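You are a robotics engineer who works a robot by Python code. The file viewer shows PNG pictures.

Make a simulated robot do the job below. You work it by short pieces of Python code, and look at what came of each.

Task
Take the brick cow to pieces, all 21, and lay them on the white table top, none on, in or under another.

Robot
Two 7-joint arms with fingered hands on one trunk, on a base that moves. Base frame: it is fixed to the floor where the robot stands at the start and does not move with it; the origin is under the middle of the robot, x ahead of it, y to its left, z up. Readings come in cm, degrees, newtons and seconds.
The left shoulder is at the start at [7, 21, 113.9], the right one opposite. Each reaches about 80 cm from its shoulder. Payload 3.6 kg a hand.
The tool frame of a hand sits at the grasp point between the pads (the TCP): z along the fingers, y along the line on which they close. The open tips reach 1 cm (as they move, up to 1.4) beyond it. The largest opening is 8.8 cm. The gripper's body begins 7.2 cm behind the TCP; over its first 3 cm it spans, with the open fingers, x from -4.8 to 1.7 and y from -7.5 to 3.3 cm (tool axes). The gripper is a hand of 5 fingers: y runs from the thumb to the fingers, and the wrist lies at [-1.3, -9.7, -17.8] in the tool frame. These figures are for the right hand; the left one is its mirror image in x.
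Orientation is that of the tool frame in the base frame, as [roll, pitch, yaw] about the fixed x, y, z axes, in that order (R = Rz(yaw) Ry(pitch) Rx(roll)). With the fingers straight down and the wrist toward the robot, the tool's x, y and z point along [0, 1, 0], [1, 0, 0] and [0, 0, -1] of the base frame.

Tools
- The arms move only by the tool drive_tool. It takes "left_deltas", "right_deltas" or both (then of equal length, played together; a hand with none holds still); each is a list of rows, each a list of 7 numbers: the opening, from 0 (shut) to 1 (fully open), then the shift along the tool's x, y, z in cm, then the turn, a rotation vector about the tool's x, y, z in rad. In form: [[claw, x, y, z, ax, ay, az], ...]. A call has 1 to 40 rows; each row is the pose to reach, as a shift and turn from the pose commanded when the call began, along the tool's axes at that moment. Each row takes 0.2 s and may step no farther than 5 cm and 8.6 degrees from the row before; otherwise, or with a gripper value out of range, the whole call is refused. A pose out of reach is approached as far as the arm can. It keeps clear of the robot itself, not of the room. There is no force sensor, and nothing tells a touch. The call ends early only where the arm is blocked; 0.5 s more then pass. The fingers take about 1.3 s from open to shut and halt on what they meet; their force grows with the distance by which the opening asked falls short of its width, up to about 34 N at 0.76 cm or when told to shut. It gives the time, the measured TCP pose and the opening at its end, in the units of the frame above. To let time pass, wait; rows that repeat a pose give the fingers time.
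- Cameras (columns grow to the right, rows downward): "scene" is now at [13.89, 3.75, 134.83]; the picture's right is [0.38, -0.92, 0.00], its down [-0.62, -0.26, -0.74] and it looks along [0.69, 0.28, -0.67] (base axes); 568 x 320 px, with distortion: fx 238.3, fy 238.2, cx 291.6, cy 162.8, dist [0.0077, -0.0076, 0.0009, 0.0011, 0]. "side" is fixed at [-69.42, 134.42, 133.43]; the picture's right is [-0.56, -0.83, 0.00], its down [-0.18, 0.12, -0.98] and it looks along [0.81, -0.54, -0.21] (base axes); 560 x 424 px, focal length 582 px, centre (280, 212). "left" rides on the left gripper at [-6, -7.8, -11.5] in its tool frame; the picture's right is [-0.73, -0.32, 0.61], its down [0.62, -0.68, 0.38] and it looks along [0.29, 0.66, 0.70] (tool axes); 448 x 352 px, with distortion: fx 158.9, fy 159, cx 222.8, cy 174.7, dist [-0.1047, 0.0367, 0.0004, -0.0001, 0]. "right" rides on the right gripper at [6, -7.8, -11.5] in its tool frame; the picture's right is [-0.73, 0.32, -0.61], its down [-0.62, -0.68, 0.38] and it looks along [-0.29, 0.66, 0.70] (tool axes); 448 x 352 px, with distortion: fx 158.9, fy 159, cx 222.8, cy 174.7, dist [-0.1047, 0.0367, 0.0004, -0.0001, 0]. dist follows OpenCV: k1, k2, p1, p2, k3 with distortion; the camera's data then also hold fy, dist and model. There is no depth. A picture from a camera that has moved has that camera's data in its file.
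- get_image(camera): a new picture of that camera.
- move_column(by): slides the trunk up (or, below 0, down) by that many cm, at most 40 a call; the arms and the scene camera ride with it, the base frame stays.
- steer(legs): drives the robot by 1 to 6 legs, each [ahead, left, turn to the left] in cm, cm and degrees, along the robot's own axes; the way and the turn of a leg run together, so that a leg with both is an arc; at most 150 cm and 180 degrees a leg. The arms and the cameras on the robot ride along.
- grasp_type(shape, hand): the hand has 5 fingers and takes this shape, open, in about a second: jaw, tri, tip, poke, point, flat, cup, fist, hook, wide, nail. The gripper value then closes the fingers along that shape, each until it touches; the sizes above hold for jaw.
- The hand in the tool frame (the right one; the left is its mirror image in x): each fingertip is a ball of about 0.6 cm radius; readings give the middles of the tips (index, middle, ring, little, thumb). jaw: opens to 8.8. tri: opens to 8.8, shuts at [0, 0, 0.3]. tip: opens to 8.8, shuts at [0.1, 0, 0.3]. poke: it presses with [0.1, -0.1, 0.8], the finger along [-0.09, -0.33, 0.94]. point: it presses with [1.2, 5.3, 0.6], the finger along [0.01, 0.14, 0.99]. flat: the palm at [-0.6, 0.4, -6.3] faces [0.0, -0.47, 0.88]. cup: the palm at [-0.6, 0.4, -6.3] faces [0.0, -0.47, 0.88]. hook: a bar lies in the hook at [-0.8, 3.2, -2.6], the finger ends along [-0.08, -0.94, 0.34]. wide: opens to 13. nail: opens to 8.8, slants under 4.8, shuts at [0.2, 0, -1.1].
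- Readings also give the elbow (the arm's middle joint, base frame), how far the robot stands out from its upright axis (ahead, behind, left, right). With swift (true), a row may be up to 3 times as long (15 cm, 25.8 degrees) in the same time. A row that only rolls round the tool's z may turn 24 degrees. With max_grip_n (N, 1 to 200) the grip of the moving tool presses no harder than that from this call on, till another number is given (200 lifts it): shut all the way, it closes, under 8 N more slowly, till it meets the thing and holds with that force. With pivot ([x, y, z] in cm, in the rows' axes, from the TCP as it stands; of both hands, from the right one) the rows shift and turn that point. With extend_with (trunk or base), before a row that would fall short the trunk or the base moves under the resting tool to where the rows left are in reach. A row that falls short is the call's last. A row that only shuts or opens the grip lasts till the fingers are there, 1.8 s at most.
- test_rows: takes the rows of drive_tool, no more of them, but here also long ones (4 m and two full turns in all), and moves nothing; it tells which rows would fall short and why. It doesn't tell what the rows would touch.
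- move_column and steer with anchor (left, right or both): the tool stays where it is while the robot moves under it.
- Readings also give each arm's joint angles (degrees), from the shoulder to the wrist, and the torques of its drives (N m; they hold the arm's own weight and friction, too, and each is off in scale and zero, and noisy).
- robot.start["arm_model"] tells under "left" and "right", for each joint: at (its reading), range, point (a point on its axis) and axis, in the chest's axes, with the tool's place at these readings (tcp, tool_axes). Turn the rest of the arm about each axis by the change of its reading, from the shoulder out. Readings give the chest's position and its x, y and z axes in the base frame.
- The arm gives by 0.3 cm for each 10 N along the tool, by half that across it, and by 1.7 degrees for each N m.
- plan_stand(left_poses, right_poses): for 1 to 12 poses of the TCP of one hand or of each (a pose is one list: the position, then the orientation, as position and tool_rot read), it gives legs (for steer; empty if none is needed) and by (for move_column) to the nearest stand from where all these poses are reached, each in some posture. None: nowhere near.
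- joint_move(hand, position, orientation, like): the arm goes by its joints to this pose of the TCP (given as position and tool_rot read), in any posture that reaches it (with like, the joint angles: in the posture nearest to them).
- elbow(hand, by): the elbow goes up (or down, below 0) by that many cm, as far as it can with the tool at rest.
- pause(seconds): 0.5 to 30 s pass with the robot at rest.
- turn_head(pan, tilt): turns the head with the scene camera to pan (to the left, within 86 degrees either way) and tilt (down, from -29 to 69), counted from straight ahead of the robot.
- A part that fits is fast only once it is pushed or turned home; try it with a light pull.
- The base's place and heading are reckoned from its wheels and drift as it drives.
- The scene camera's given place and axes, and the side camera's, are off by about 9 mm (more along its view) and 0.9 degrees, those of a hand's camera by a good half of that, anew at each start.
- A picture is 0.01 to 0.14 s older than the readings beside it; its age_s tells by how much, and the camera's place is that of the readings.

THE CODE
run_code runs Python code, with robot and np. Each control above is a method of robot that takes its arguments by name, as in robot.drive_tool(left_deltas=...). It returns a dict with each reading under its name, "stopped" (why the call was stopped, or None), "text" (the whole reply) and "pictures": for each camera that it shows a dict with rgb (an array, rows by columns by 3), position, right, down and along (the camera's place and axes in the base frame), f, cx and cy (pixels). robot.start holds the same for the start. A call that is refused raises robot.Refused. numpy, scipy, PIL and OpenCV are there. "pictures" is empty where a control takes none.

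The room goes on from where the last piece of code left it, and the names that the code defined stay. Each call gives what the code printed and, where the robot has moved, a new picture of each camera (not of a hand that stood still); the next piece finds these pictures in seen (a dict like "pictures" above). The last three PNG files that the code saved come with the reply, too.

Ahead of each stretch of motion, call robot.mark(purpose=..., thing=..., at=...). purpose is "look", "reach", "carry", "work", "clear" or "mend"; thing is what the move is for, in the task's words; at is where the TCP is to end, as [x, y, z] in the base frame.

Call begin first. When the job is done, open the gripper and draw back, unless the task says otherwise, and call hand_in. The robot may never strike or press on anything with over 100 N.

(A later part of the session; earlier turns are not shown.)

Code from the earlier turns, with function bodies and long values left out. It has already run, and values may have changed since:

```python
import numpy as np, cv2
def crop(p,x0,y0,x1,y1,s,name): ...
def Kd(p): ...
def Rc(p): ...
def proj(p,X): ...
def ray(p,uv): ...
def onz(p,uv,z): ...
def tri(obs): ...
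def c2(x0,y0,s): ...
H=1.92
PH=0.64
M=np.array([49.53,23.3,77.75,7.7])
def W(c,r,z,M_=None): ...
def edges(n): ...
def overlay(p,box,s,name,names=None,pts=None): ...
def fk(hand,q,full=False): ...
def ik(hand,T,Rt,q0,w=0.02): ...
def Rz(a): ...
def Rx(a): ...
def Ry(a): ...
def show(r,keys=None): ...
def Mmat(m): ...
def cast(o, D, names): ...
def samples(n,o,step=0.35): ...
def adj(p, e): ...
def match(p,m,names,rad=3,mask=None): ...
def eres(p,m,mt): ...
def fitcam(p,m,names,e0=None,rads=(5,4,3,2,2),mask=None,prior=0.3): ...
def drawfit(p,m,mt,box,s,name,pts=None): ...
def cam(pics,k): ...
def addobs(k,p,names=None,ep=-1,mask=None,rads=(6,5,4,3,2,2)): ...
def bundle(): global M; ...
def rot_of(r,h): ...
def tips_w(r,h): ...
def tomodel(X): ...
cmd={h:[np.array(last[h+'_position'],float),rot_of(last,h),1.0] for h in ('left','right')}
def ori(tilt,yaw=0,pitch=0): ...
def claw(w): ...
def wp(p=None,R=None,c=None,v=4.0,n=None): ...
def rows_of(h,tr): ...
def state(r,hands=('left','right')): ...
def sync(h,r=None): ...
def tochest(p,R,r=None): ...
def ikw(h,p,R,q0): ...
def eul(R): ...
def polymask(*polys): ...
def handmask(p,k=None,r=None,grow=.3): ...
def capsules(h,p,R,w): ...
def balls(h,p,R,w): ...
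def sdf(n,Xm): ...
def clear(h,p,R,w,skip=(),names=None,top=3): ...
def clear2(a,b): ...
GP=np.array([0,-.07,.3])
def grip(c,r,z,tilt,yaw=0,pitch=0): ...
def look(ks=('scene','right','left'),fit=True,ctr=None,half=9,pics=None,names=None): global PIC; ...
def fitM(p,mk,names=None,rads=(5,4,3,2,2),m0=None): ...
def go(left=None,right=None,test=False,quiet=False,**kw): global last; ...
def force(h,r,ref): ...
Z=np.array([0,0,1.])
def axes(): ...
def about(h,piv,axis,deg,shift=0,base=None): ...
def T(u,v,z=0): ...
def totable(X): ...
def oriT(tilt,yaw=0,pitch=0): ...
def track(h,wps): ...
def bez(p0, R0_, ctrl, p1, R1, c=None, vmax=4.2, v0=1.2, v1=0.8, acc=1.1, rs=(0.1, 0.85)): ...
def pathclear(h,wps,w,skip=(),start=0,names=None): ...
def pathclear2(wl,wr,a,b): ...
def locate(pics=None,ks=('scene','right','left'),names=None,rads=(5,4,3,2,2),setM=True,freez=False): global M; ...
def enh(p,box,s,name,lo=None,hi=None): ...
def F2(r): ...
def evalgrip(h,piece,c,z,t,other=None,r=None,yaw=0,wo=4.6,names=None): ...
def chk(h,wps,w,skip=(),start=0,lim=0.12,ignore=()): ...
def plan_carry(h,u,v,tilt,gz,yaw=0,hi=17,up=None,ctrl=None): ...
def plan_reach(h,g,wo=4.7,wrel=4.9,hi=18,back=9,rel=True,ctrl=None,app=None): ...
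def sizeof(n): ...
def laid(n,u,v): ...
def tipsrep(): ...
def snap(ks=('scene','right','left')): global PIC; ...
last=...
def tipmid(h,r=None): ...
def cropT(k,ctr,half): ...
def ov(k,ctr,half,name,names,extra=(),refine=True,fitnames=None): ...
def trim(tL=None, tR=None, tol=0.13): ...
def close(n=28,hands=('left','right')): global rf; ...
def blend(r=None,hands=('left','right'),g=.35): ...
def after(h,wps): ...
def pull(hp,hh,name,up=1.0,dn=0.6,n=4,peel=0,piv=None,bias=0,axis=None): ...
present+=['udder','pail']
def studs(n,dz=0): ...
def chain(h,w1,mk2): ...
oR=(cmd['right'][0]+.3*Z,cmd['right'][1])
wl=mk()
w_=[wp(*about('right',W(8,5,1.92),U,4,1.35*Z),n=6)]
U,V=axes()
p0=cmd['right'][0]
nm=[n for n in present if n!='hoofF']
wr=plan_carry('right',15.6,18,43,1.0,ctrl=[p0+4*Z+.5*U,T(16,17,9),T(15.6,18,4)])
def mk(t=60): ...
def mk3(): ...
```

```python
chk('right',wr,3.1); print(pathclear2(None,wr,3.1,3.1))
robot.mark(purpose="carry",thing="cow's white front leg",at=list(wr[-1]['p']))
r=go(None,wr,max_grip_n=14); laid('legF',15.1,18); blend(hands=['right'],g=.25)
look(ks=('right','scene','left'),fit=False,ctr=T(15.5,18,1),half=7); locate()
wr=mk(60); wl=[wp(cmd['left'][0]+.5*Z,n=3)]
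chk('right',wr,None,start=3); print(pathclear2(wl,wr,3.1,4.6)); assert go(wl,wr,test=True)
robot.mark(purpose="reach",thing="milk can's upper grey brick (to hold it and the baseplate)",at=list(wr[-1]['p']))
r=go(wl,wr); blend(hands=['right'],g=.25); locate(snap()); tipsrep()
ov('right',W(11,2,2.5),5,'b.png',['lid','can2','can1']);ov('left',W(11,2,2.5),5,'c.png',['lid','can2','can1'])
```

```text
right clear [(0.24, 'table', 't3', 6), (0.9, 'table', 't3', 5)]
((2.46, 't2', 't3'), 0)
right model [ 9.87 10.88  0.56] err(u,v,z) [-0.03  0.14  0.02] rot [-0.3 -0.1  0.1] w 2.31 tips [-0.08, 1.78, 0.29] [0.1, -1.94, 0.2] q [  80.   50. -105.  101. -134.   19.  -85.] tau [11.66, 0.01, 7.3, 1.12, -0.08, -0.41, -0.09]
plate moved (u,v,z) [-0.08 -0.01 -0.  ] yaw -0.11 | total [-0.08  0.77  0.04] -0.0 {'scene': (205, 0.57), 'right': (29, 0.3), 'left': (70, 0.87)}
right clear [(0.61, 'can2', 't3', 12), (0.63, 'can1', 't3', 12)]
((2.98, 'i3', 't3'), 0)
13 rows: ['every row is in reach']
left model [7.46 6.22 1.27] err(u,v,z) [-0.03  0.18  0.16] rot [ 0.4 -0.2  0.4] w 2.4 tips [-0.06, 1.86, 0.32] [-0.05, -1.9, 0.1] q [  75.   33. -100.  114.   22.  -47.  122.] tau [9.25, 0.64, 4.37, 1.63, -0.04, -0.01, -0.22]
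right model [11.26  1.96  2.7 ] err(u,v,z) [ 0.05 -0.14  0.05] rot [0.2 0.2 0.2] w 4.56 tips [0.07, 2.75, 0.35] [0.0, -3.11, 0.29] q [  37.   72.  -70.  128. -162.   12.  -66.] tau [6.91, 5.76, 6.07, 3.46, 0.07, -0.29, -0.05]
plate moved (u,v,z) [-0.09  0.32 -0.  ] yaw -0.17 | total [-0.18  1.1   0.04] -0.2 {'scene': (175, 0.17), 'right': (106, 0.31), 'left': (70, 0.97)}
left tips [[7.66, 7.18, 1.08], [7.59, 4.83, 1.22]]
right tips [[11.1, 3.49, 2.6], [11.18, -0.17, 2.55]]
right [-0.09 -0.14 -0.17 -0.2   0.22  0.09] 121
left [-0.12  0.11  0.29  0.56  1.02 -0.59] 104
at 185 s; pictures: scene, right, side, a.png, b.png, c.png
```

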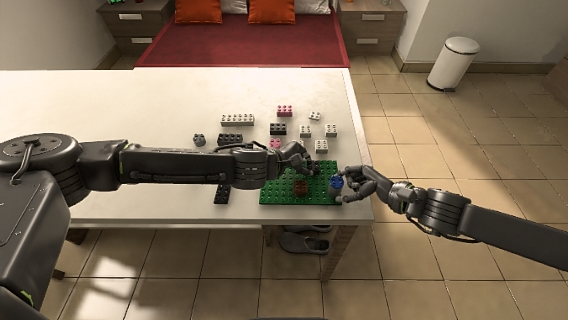

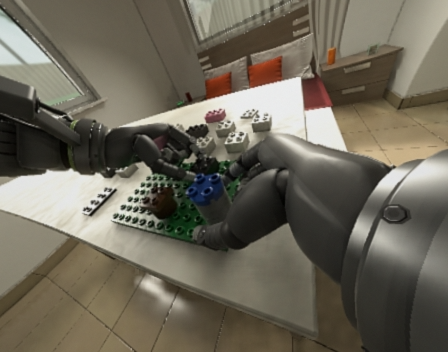

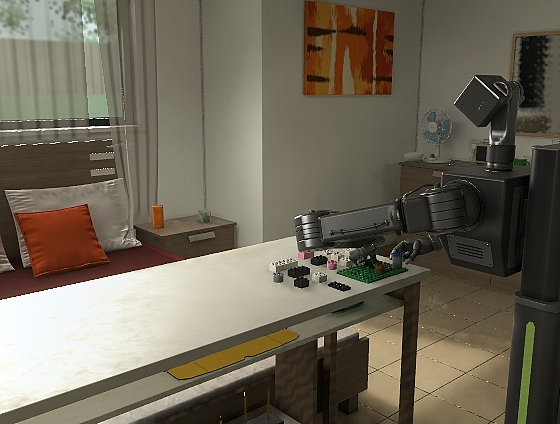

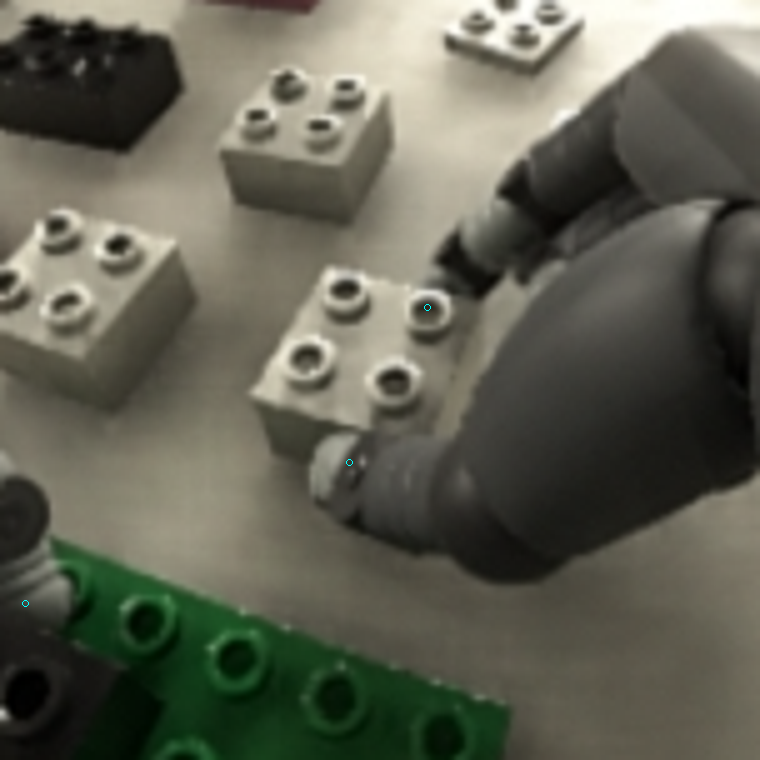

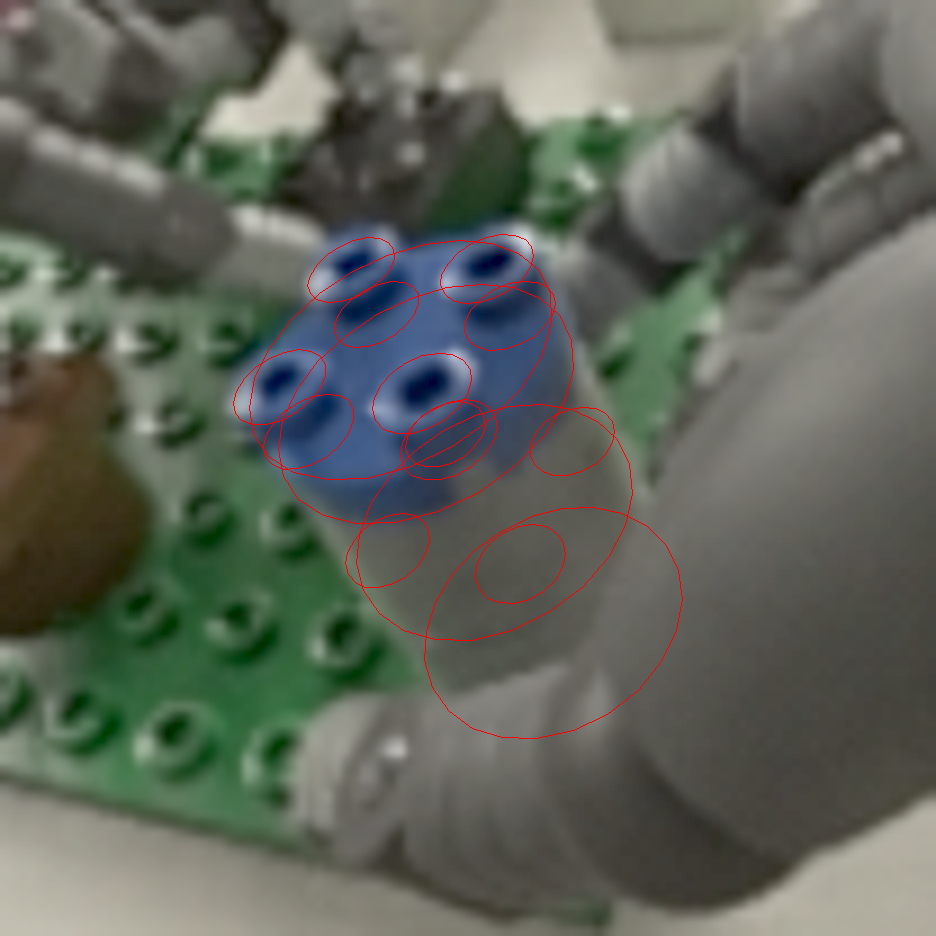

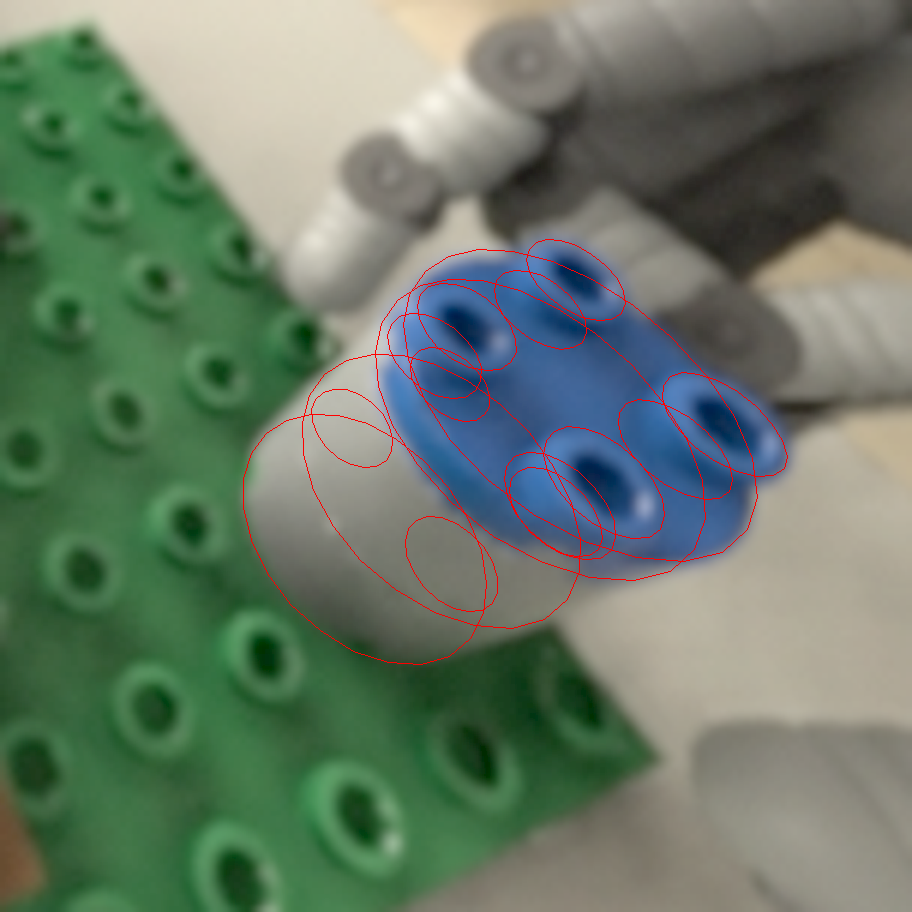

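```python
U,V=axes(); g=grip(11.05,2,2.52,60); print((g[0]-cmd['right'][0])@Mmat(M))
assert go(None,[wp(*g,n=2),wp(g[0]-1*Z,n=2)],test=True)
w_=[wp(*about('left',W(8,7,0),U,-13,.35*Z),n=6)]; print(pathclear('left',w_,3.1,skip=['hoofF','plate'])); assert go(w_,test=True)
r=go(None,[wp(*g,n=2)]); tipsrep()
r=close(26)
r=pull('left','right',"peel the front hoof off the baseplate",up=.35,dn=.9,n=6,peel=-13,piv=W(8,7,0))
look(ctr=W(9,4,1),half=8); tipsrep()
```

```text
[-0.14  0.33  0.  ]
4 rows: ['every row is in reach']
[((0.56, 'hoofF', 'i2'), 0), ((0.64, 'hoofF', 'i2'), 1)]
6 rows: ['every row is in reach']
right model [11.3   1.94  2.55] err(u,v,z) [ 0.14 -0.17 -0.12] rot [ 0.1  0.1 -0. ] w 4.56 tips [0.07, 2.75, 0.35] [0.0, -3.11, 0.29] q [  36.   71.  -68.  128. -160.   13.  -68.] tau [6.19, 6.12, 6.63, 3.68, -0.07, -0.47, -0.13]
left tips [[7.66, 7.18, 1.08], [7.59, 4.83, 1.22]]
right tips [[11.09, 3.66, 2.45], [11.14, -0.01, 2.4]]
F L [-0.15 -0.11  0.09] R [-0.93  0.27 -0.58]
left tips [[7.66, 7.18, 1.07], [7.59, 4.83, 1.21]]
right tips [[11.03, 3.16, 2.55], [11.1, 0.82, 2.61]]
left span 3.76
right span 3.75
left model [7.58 6.13 1.85] err(u,v,z) [0.07 0.06 0.02] rot [ 0.4 -0.4  0.2] w 2.37 tips [-0.12, 1.88, 0.33] [0.09, -1.92, 0.18] q [  82.   31. -102.  108.   46.  -42.  115.] tau [11.65, -0.47, 7.59, 3.11, 0.09, 1.12, -0.08]
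right model [11.22  2.06  2.25] err(u,v,z) [0.01 0.03 0.48] rot [0.2 0.2 0.4] w 2.28 tips [0.09, 1.74, 0.3] [0.36, -1.88, 0.19] q [  34.   71.  -66.  127. -157.   12.  -72.] tau [2.67, 6.43, 1.87, 0.04, -0.01, 1.51, -0.5]
F L [-0.21  3.5  -8.21] R [ 2.43 -2.18 13.66]
scene dM(u,v,z) [-0.08  0.09 -0.01] yaw -0.19 n 188 med 0.16
right dM(u,v,z) [-0.08 -0.11  0.13] yaw 0.11 n 114 med 0.28
left dM(u,v,z) [ 0.05 -0.03  0.21] yaw 0.39 n 96 med 0.26
left tips [[7.76, 7.26, 1.28], [7.61, 4.93, 2.08]]
right tips [[11.02, 3.15, 2.19], [11.01, 0.89, 2.46]]
at 189 s; pictures: scene, right, left, side, a.png, b.png, c.png
```

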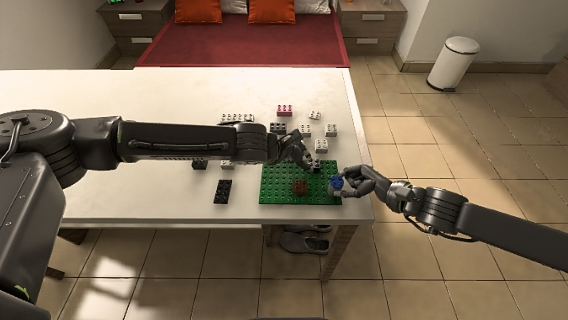

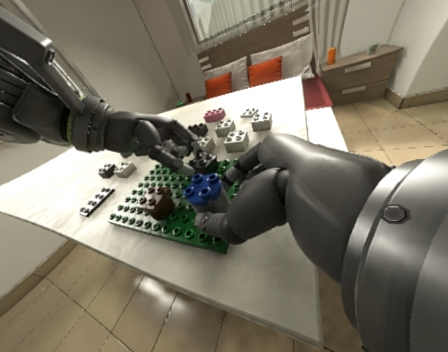

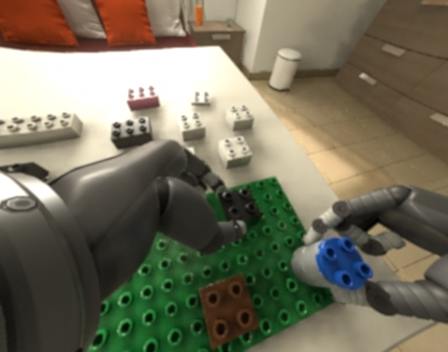

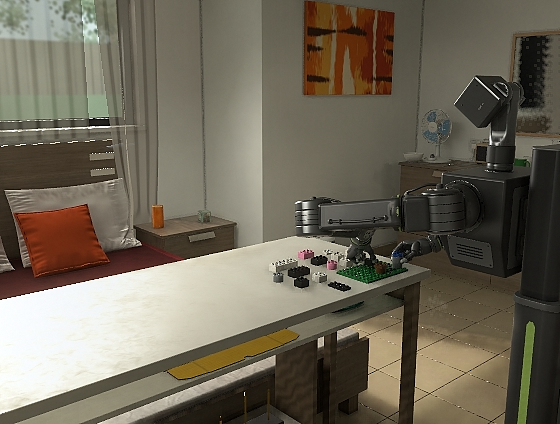

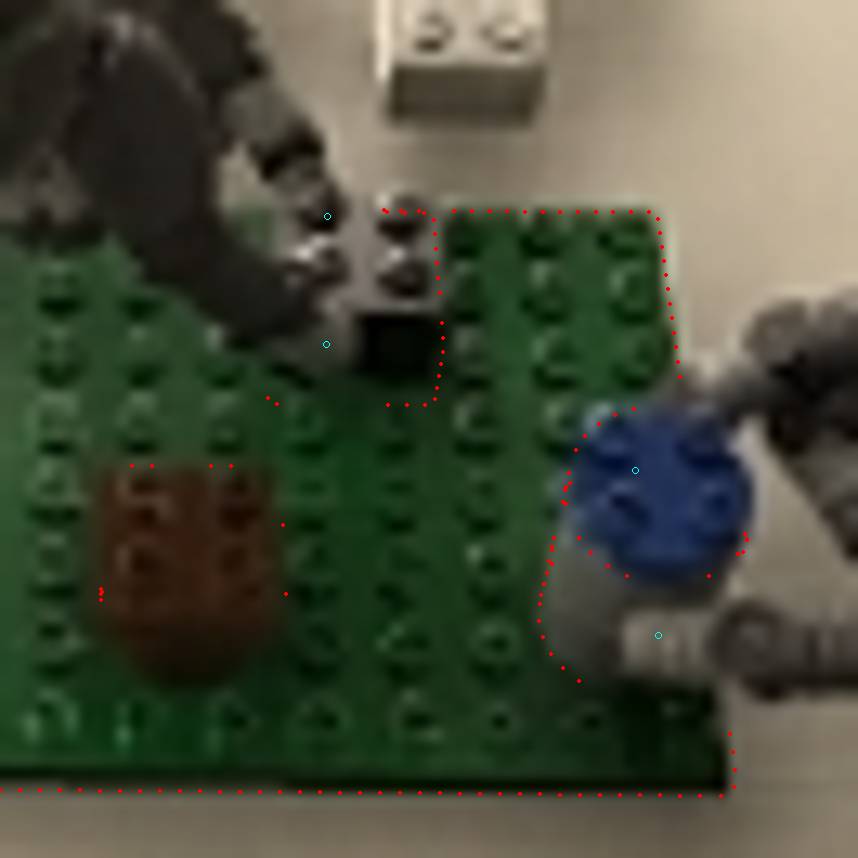

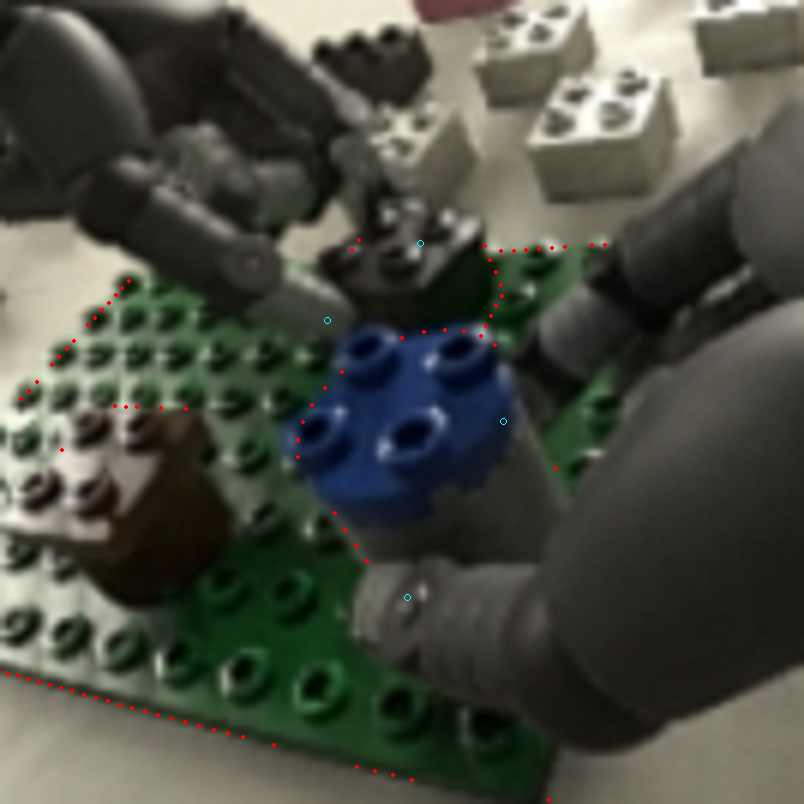

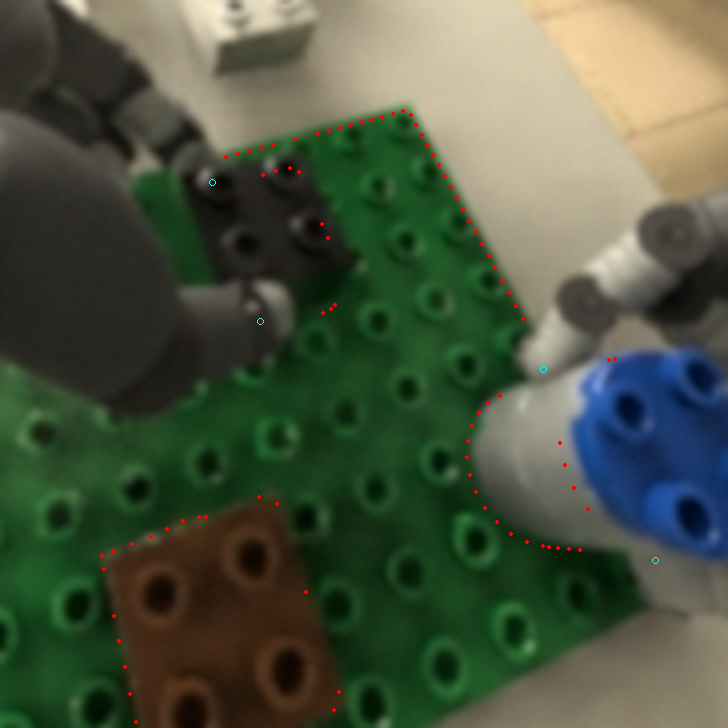

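```python
present.remove('hoofF'); locate(); U,V=axes(); p0=cmd['left'][0]
wl=plan_carry('left',-16.8,4.5,-38,1.17,ctrl=[p0+8*Z,T(-4,7,13),T(-16.8,4.5,7)])
def mk():
    g=grip(10.95,2,4.15,-18); g=about('left',W(10.95,2,4.15),axes()[0],1.5,base=g); p=cmd['left'][0]
    return plan_reach('left',g,wo=4.6,ctrl=[p+9*Z,T(2,5,16),g[0]-8*g[1][:,2]])
chk('left',wl,3.1,lim=0); assert go(chain('left',wl,mk),test=True)
robot.mark(purpose="carry",thing="cow's black front hoof",at=list(wl[-1]['p']))
r=go(wl,None,max_grip_n=14); laid('hoofF',-16.2,4.5); blend(hands=['left'],g=.25)
look(ks=('left','scene','right'),fit=False,ctr=T(-16.5,4.5,1),half=7); locate()
wr=[wp(cmd['right'][0]+.5*Z,n=3)]
wl=mk(); chk('left',wl,None,start=3,lim=0); print(pathclear2(wl,wr,4.6,3.1)); assert go(wl,wr,test=True)
robot.mark(purpose="reach",thing="milk can's blue lid",at=list(wl[-1]['p']))
r=go(wl,wr); locate(snap()); tipsrep()
def camtips(h,k=None):
    # fingertips in the model frame, by the hand camera's own fit (free of the arm's reading noise)
    k=k or h; p=cam(PIC,k); e,mt,rs=fitcam(p,M,present,mask=handmask(p,k,grow=.1),rads=(4,3,2,2),prior=1.); q=adj(p,e)
    X=tips_w(last,h)[[0,4]]; Xc=(X-p['position'])@Rc(p).T; X2=Xc@Rc(q)+q['position']; print(h,'tips by',k,'camera',tomodel(X2).round(2).tolist(),len(rs)); return X2
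camtips('left');camtips('left','right');camtips('right'); print('cmd',tomodel(cmd['left'][0]+cmd['left'][1]@GP))
ov('right',W(11,2,3),4,'b.png',['lid']);ov('left',W(11,2,3),4,'c.png',['lid'])
```

```text
plate moved (u,v,z) [-0.05 -0.01  0.  ] yaw 0.11 | total [-0.22  1.09  0.04] -0.1 {'scene': (170, 0.14), 'right': (102, 0.39), 'left': (64, 1.12)}
left clear [(0.41, 'table', 't3', 12), (1.0, 'table', 't3', 11)]
30 rows: ['every row is in reach']
left model [-10.35   2.14   0.7 ] err(u,v,z) [ 0.21 -0.04 -0.02] rot [-0.2 -0.2  0.3] w 2.52 tips [-0.15, 1.75, 0.34] [-0.2, -2.07, 0.29] q [  82.   85. -113.  124.   60.  -15.   66.] tau [5.59, 1.05, 5.58, 1.85, -0.02, 0.62, -0.04]
plate moved (u,v,z) [0.   0.01 0.  ] yaw -0.10 | total [-0.23  1.09  0.04] -0.2 {'scene': (243, 0.14), 'right': (144, 0.81), 'left': (103, 1.16)}
left clear [(0.61, 'can2', 't3', 16), (0.61, 'lid', 't3', 16)]
((0.4, 't3', 't3'), 16)
17 rows: ['every row is in reach']
left model [10.87  2.05  4.45] err(u,v,z) [-0.03  0.01  0.01] rot [ 0.1 -0.4  0.3] w 4.67 tips [0.04, 2.87, 0.45] [-0.02, -2.95, 0.25] q [ 100.    8. -112.  117.   44.  -70.  130.] tau [11.1, 1.3, 5.69, 0.21, -0.45, -0.08, -0.01]
right model [11.3   2.05  2.44] err(u,v,z) [0.08 0.01 0.17] rot [-0.1  0.   0. ] w 2.27 tips [0.09, 1.74, 0.3] [0.0, -1.85, 0.25] q [  30.   70.  -61.  128. -150.   14.  -79.] tau [5.86, 6.74, 5.02, 3.01, 0.01, -0.14, -0.23]
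plate moved (u,v,z) [ 0.05 -0.12  0.  ] yaw 0.03 | total [-0.17  0.97  0.04] -0.1 {'scene': (67, 0.45), 'right': (70, 0.26), 'left': (38, 0.61)}
left tips [[10.9, 3.92, 4.09], [10.91, 0.28, 4.13]]
right tips [[11.07, 3.21, 2.36], [11.12, 0.97, 2.32]]
left tips by left camera [[10.94, 3.91, 3.94], [10.94, 0.27, 3.93]] 48
left tips by right camera [[10.86, 3.92, 3.86], [10.87, 0.29, 3.85]] 86
right tips by right camera [[11.02, 3.22, 2.12], [11.07, 0.98, 2.04]] 86
cmd [10.91  2.07  4.15]
right [ 0.16  0.37  0.18  0.74 -0.53  0.12] 86
left [ 0.19  0.22  0.08  0.51 -0.22  0.26] 48
at 197 s; pictures: scene, left, side, a.png, b.png, c.png
```

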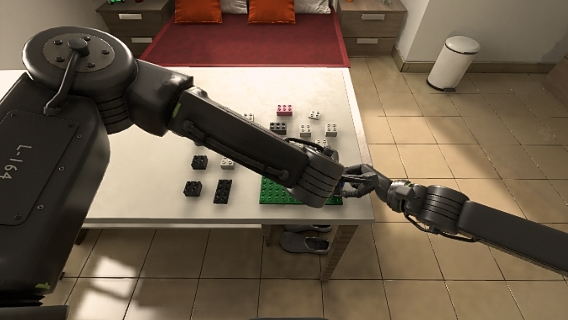

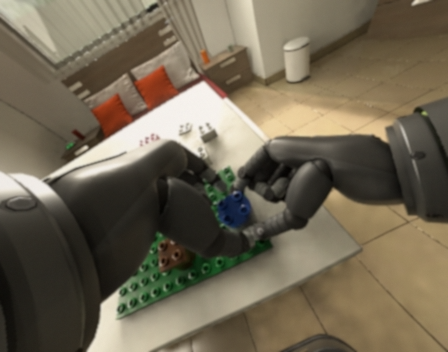

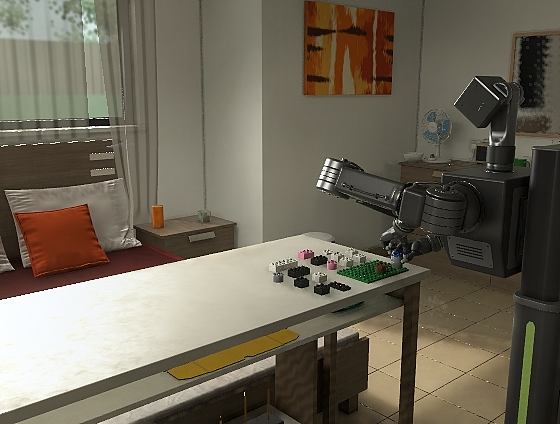

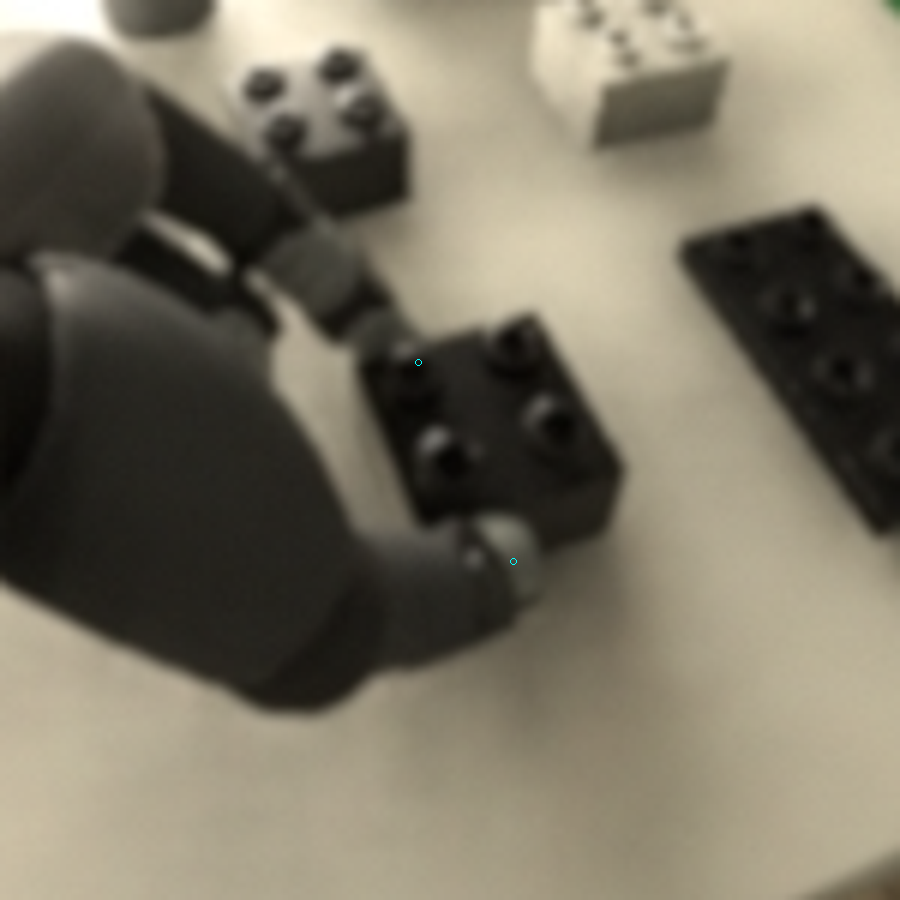

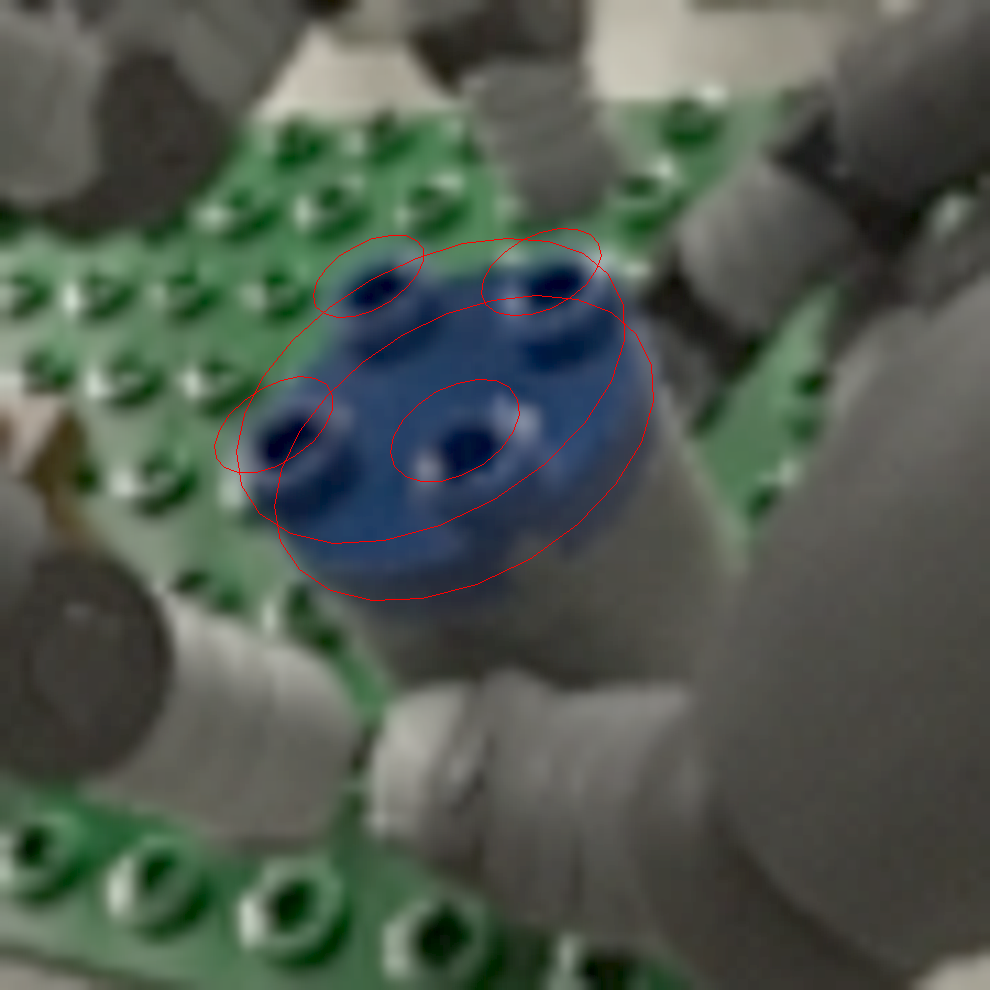

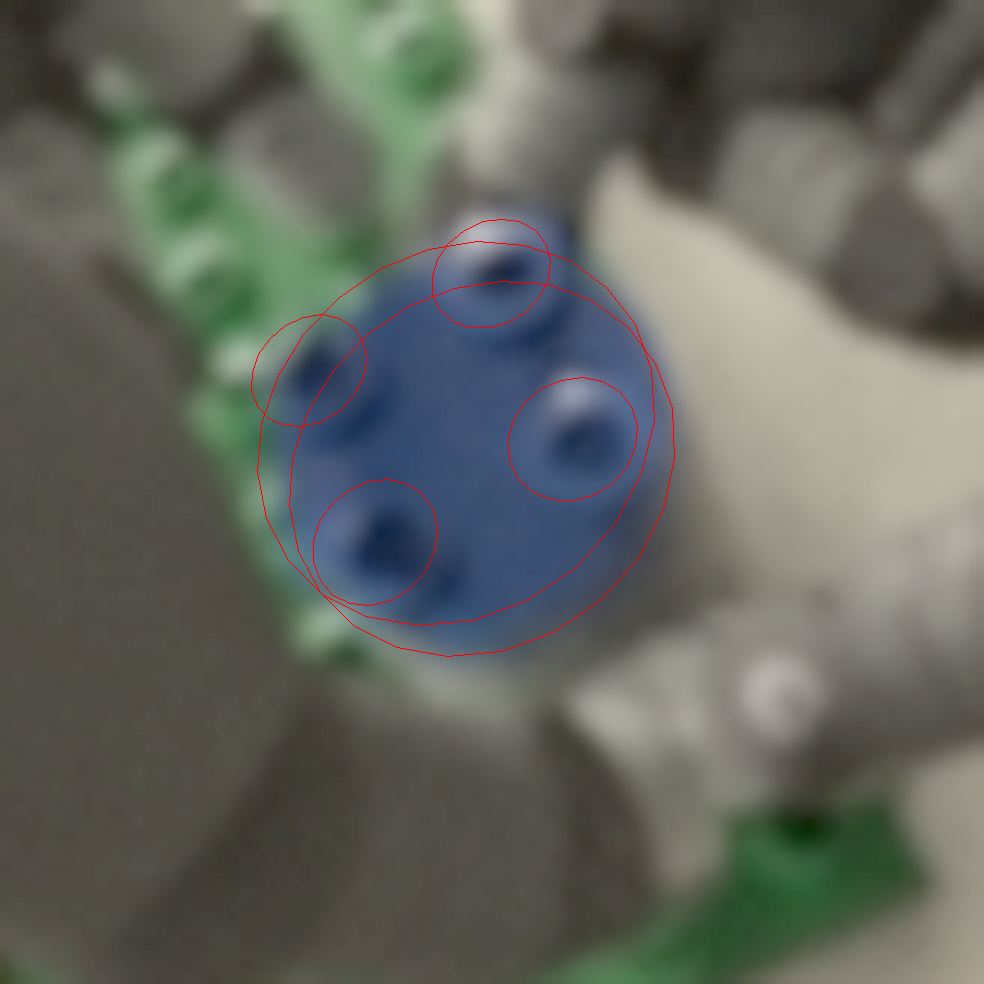

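```python
def ovT(p,ctr,half):
    uv=proj(p,ctr)[0]; hp=int(min(150,half*p['f']/max(4,(ctr-p['position'])@p['along']))); s=max(2,int(1000/(2*hp))); return c2(int(uv[0])-hp,int(uv[1])-hp,s)
B=ovT(ov('right',W(11,2,3),4,'/tmp/x.png',[]),W(11,2,3),4);C=ovT(ov('left',W(11,2,3),4,'/tmp/x.png',[]),W(11,2,3),4)
Xs=[]
for b,c in [((378,290),(320,370)),((548,285),(503,270)),((290,440),(385,548)),((470,450),(583,440))]:
    X,er=tri([(cam(PIC,'right'),B(*b)),(cam(PIC,'left'),C(*c))]); Xs.append(X); print(tomodel(X),er)
print('centre',tomodel(np.mean(Xs,0)),'expected z',2*H+PH+.34)
X,er=tri([(cam(PIC,'right'),B(560,160)),(cam(PIC,'left'),C(315,185))]); print('L index',tomodel(X),er)
ov('right',W(11,2,3),4,'a.png',['lid'],extra=[np.array([t,t+.02]) for t in tips_w(last,'left')[[0,4]]],refine=False);ov('left',W(11,2,3),4,'b.png',['lid'],refine=False)
```

```text
right [ 0.16  0.37  0.18  0.74 -0.53  0.12] 86
left [ 0.19  0.22  0.08  0.51 -0.22  0.26] 48
[10.5   2.54  4.84] [array([ 0., -0.]), array([0., 0.])]
[11.52  2.53  4.91] [array([ 0. , -0.1]), array([0. , 0.1])]
[10.47  1.56  4.77] [array([-0.1,  0.3]), array([-0. , -0.3])]
[11.5   1.56  4.8 ] [array([ 0. , -0.1]), array([0. , 0.1])]
centre [11.    2.05  4.83] expected z 4.819999999999999
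L index [10.78  3.97  4.19] [array([-0.2,  0.5]), array([-0. , -0.5])]
at 197 s; pictures: x.png, a.png, b.png
```

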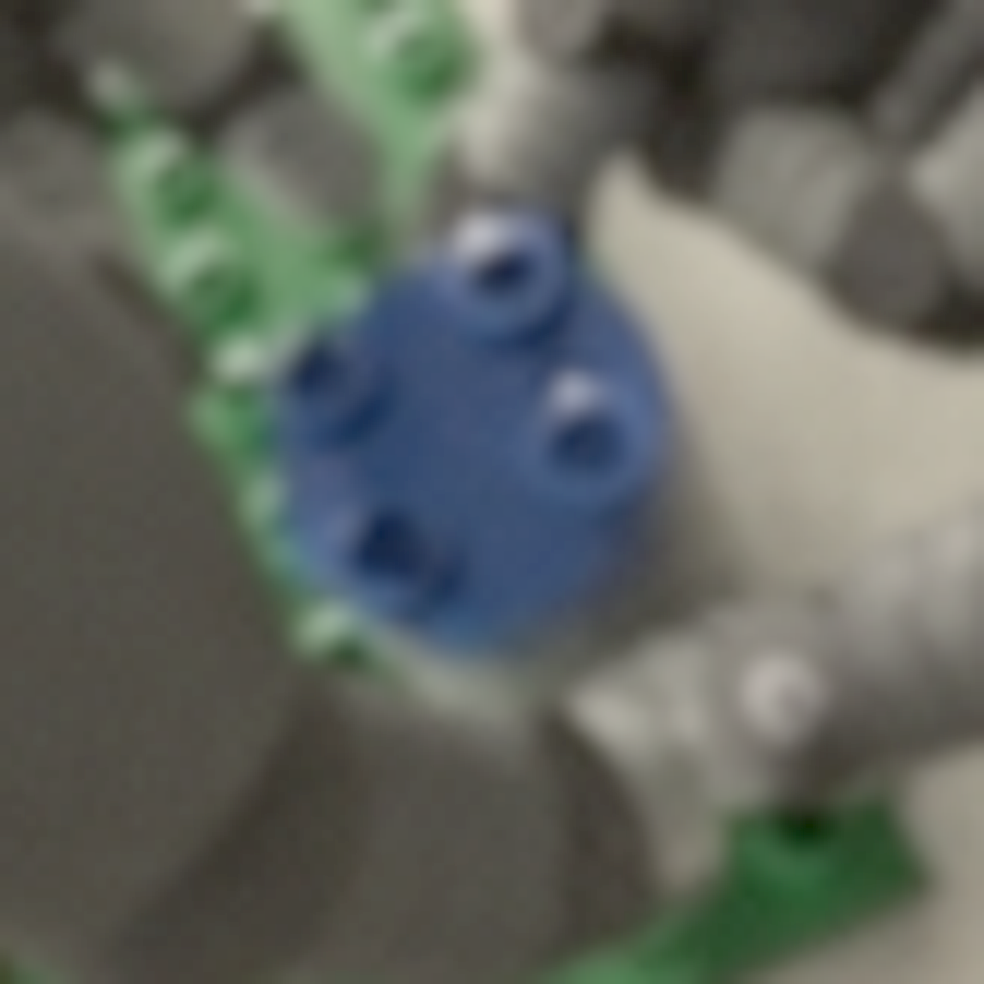

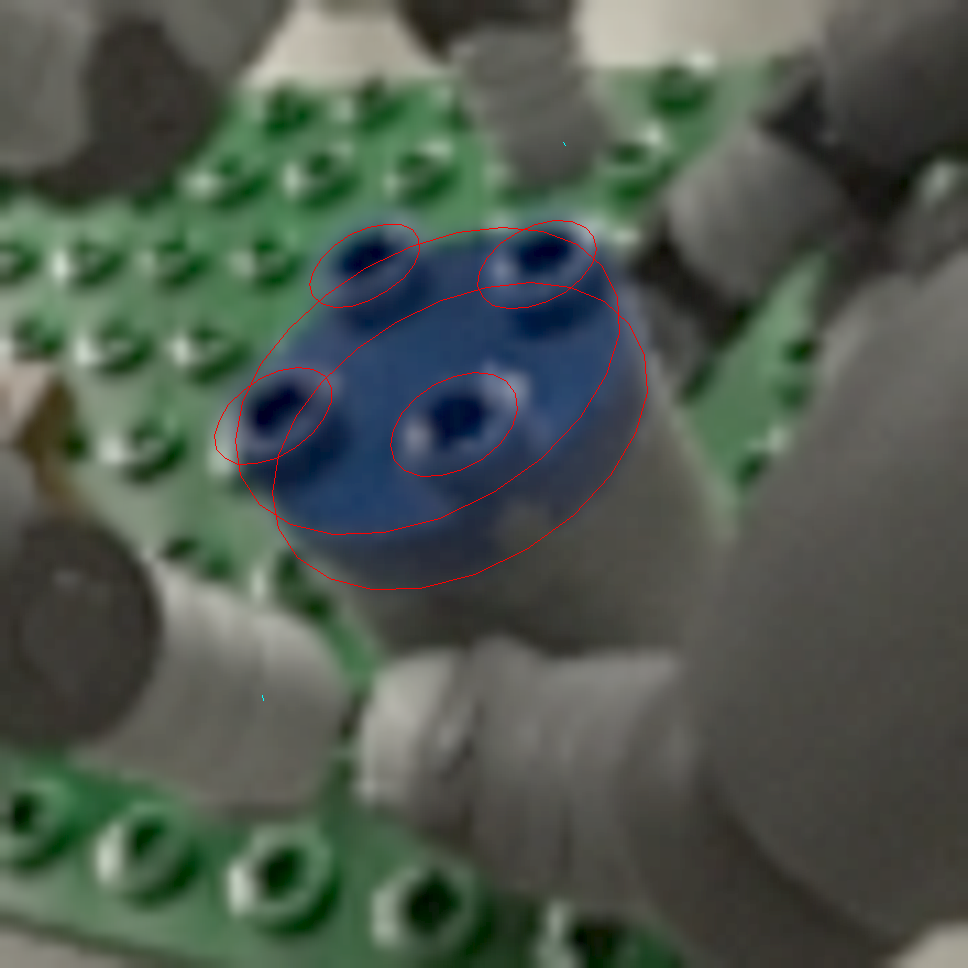

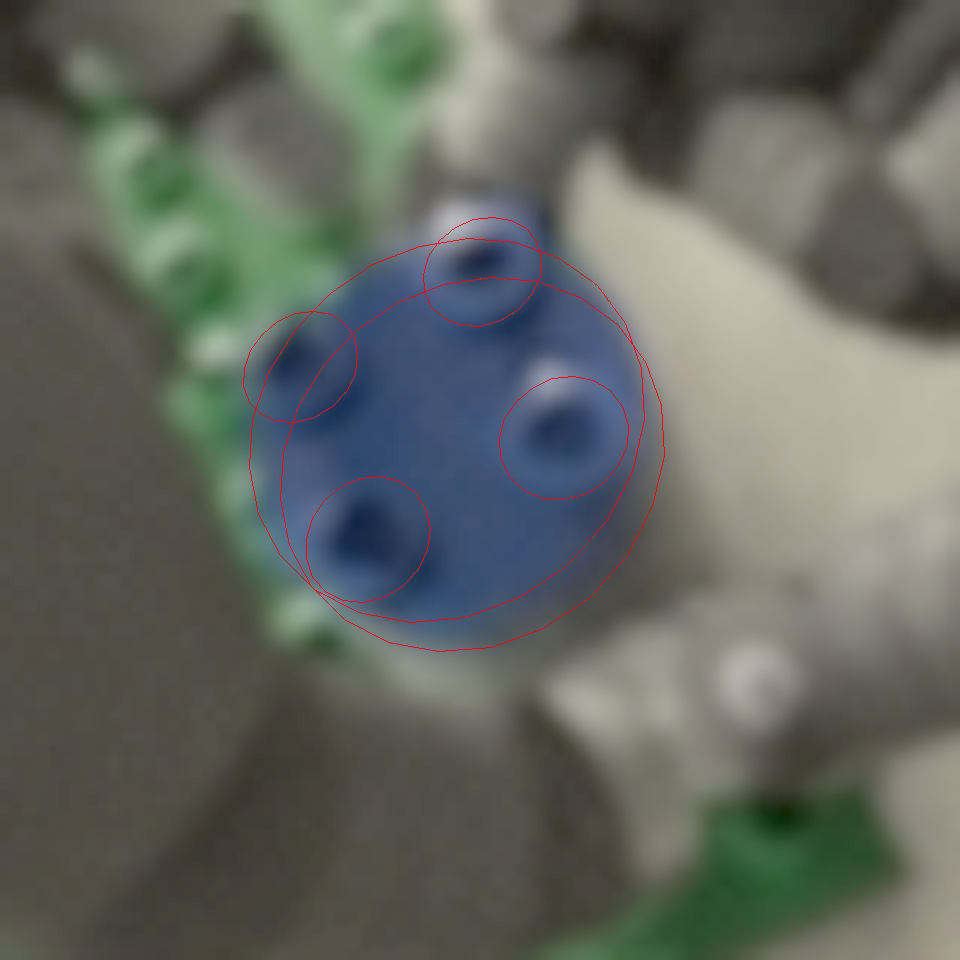

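```python
import inspect
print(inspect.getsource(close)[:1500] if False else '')
import dis
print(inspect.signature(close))
tipsrep()
look(ctr=W(11,2,3),half=6,fit=False)
for h in ('left','right'): print(h, tomodel(cmd[h][0]+cmd[h][1]@GP), cmd[h][2], last[h+'_position'], cmd[h][0])
print(last['text'])
```

```text
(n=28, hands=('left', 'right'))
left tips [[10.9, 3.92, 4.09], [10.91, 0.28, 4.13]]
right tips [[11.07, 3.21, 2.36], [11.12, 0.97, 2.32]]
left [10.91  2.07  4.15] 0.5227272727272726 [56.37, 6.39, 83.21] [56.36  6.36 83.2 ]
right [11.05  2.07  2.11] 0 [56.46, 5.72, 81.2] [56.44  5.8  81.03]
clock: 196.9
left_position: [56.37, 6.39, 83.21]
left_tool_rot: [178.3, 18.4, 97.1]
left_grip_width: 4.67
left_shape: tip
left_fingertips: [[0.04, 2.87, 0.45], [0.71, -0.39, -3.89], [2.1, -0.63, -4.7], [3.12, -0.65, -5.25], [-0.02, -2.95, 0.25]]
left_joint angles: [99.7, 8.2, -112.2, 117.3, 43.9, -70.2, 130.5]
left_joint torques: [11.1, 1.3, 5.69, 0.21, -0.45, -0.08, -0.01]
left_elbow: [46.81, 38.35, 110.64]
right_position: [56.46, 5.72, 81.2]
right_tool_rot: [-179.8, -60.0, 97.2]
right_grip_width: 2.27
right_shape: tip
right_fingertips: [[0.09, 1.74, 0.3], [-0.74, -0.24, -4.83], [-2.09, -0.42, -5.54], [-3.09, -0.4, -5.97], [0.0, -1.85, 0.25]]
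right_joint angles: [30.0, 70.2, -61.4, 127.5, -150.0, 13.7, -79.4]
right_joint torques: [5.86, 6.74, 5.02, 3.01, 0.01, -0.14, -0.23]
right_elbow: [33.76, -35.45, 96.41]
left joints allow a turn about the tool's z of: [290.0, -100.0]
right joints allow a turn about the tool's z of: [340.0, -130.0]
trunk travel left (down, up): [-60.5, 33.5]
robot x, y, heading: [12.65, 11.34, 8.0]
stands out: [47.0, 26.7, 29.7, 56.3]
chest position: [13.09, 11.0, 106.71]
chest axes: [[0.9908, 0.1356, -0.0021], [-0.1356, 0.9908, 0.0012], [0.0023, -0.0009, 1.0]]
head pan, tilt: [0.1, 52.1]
at 197 s; pictures: a.png, b.png, c.png
```

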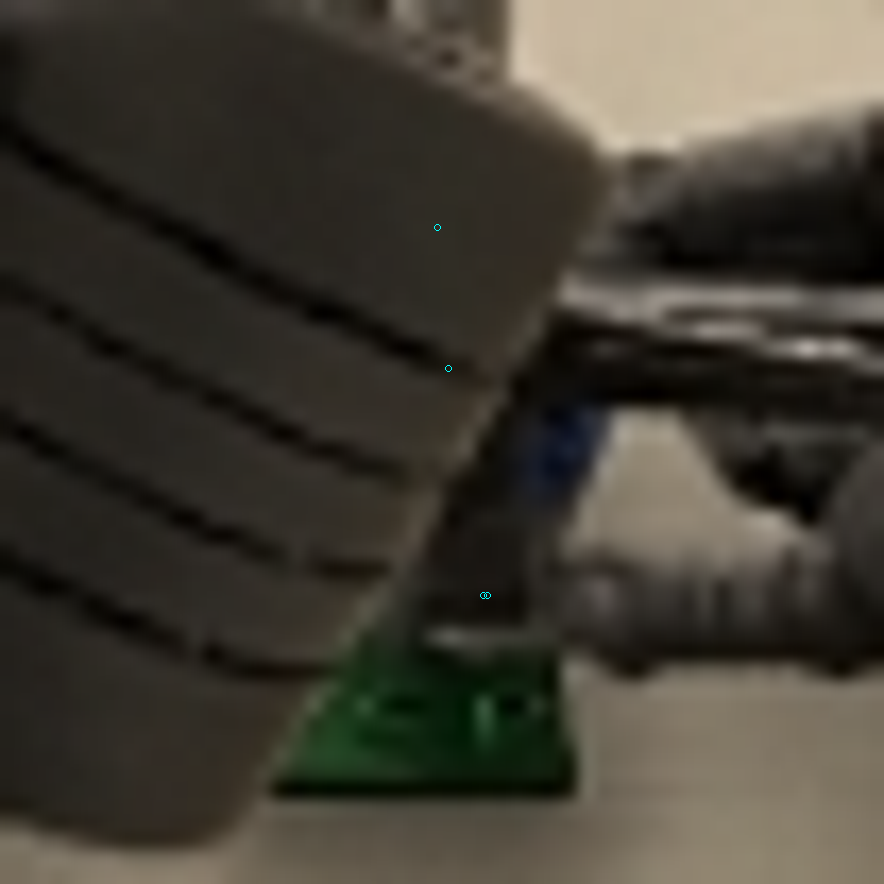

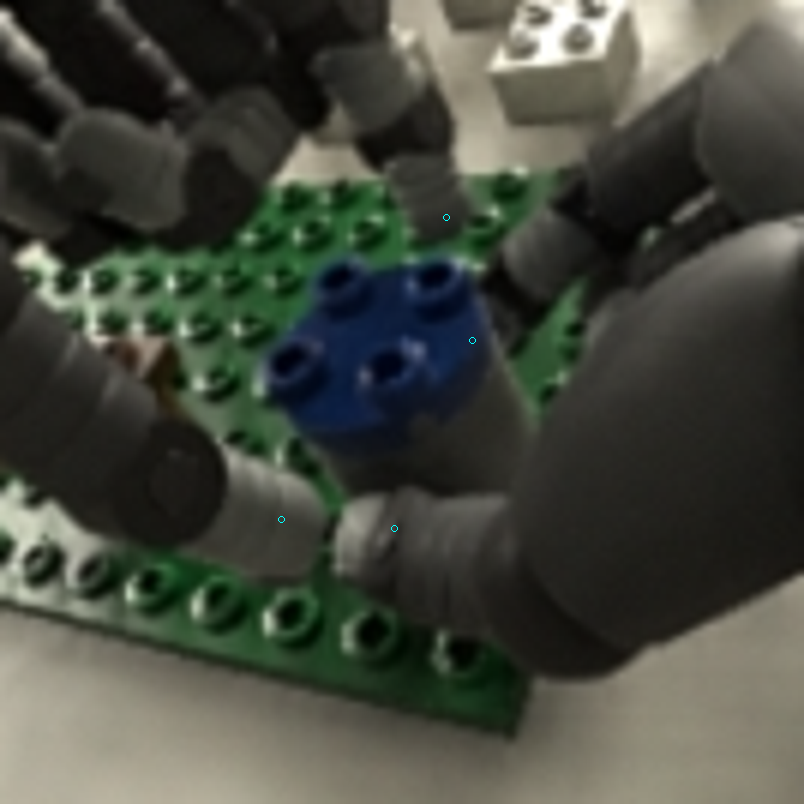

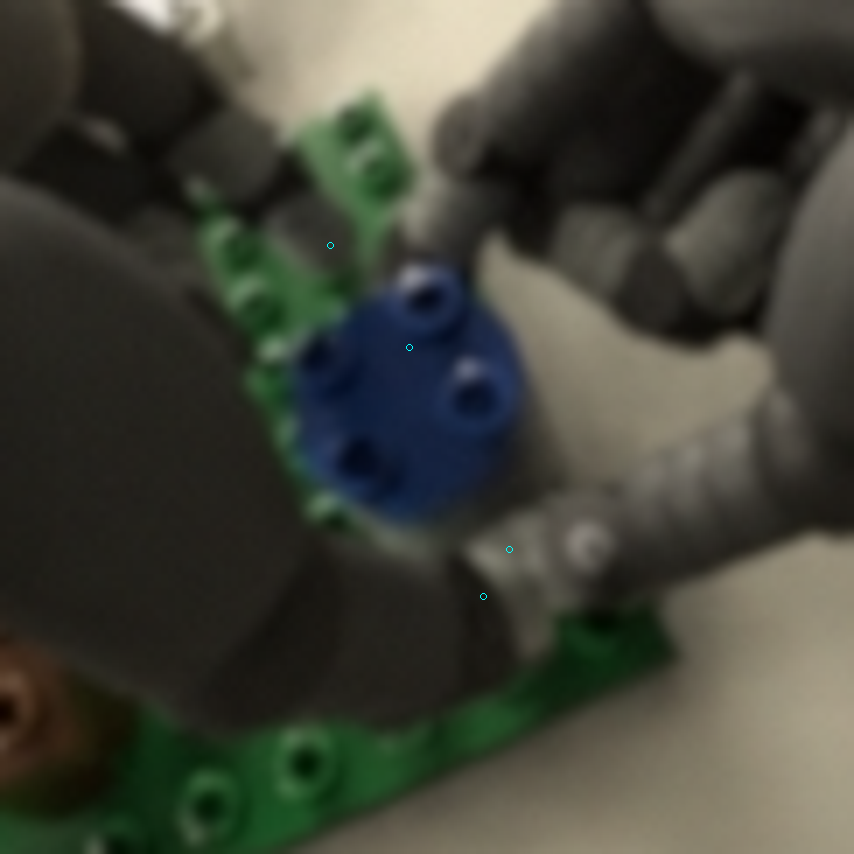

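```python
robot.mark(purpose="reach",thing="blue lid of the milk can",at=list(cmd['left'][0]))
r=close(17,hands=('left',))
tipsrep()
look(ctr=W(11,2,3),half=6,fit=False,ks=('right','left'))
print(last['left_fingertips'],last['right_fingertips'])
```

```text
F L [-1.51  0.91 -0.41] R [ 0.98 -1.59  0.89]
left tips [[10.87, 3.19, 4.07], [10.85, 0.87, 4.17]]
right tips [[11.07, 3.2, 2.35], [11.13, 0.96, 2.31]]
left span 3.71
left tips [[10.87, 3.19, 4.07], [10.85, 0.87, 4.17]]
right tips [[11.07, 3.2, 2.35], [11.13, 0.96, 2.31]]
[[0.03, 1.7, 0.39], [0.67, -0.3, -4.58], [2.12, -0.6, -5.2], [3.03, -0.64, -5.65], [0.02, -2.01, 0.2]] [[0.09, 1.74, 0.3], [-0.74, -0.24, -4.83], [-2.09, -0.42, -5.54], [-3.09, -0.4, -5.97], [0.0, -1.85, 0.25]]
at 199 s; pictures: scene, left, side, a.png, b.png
```

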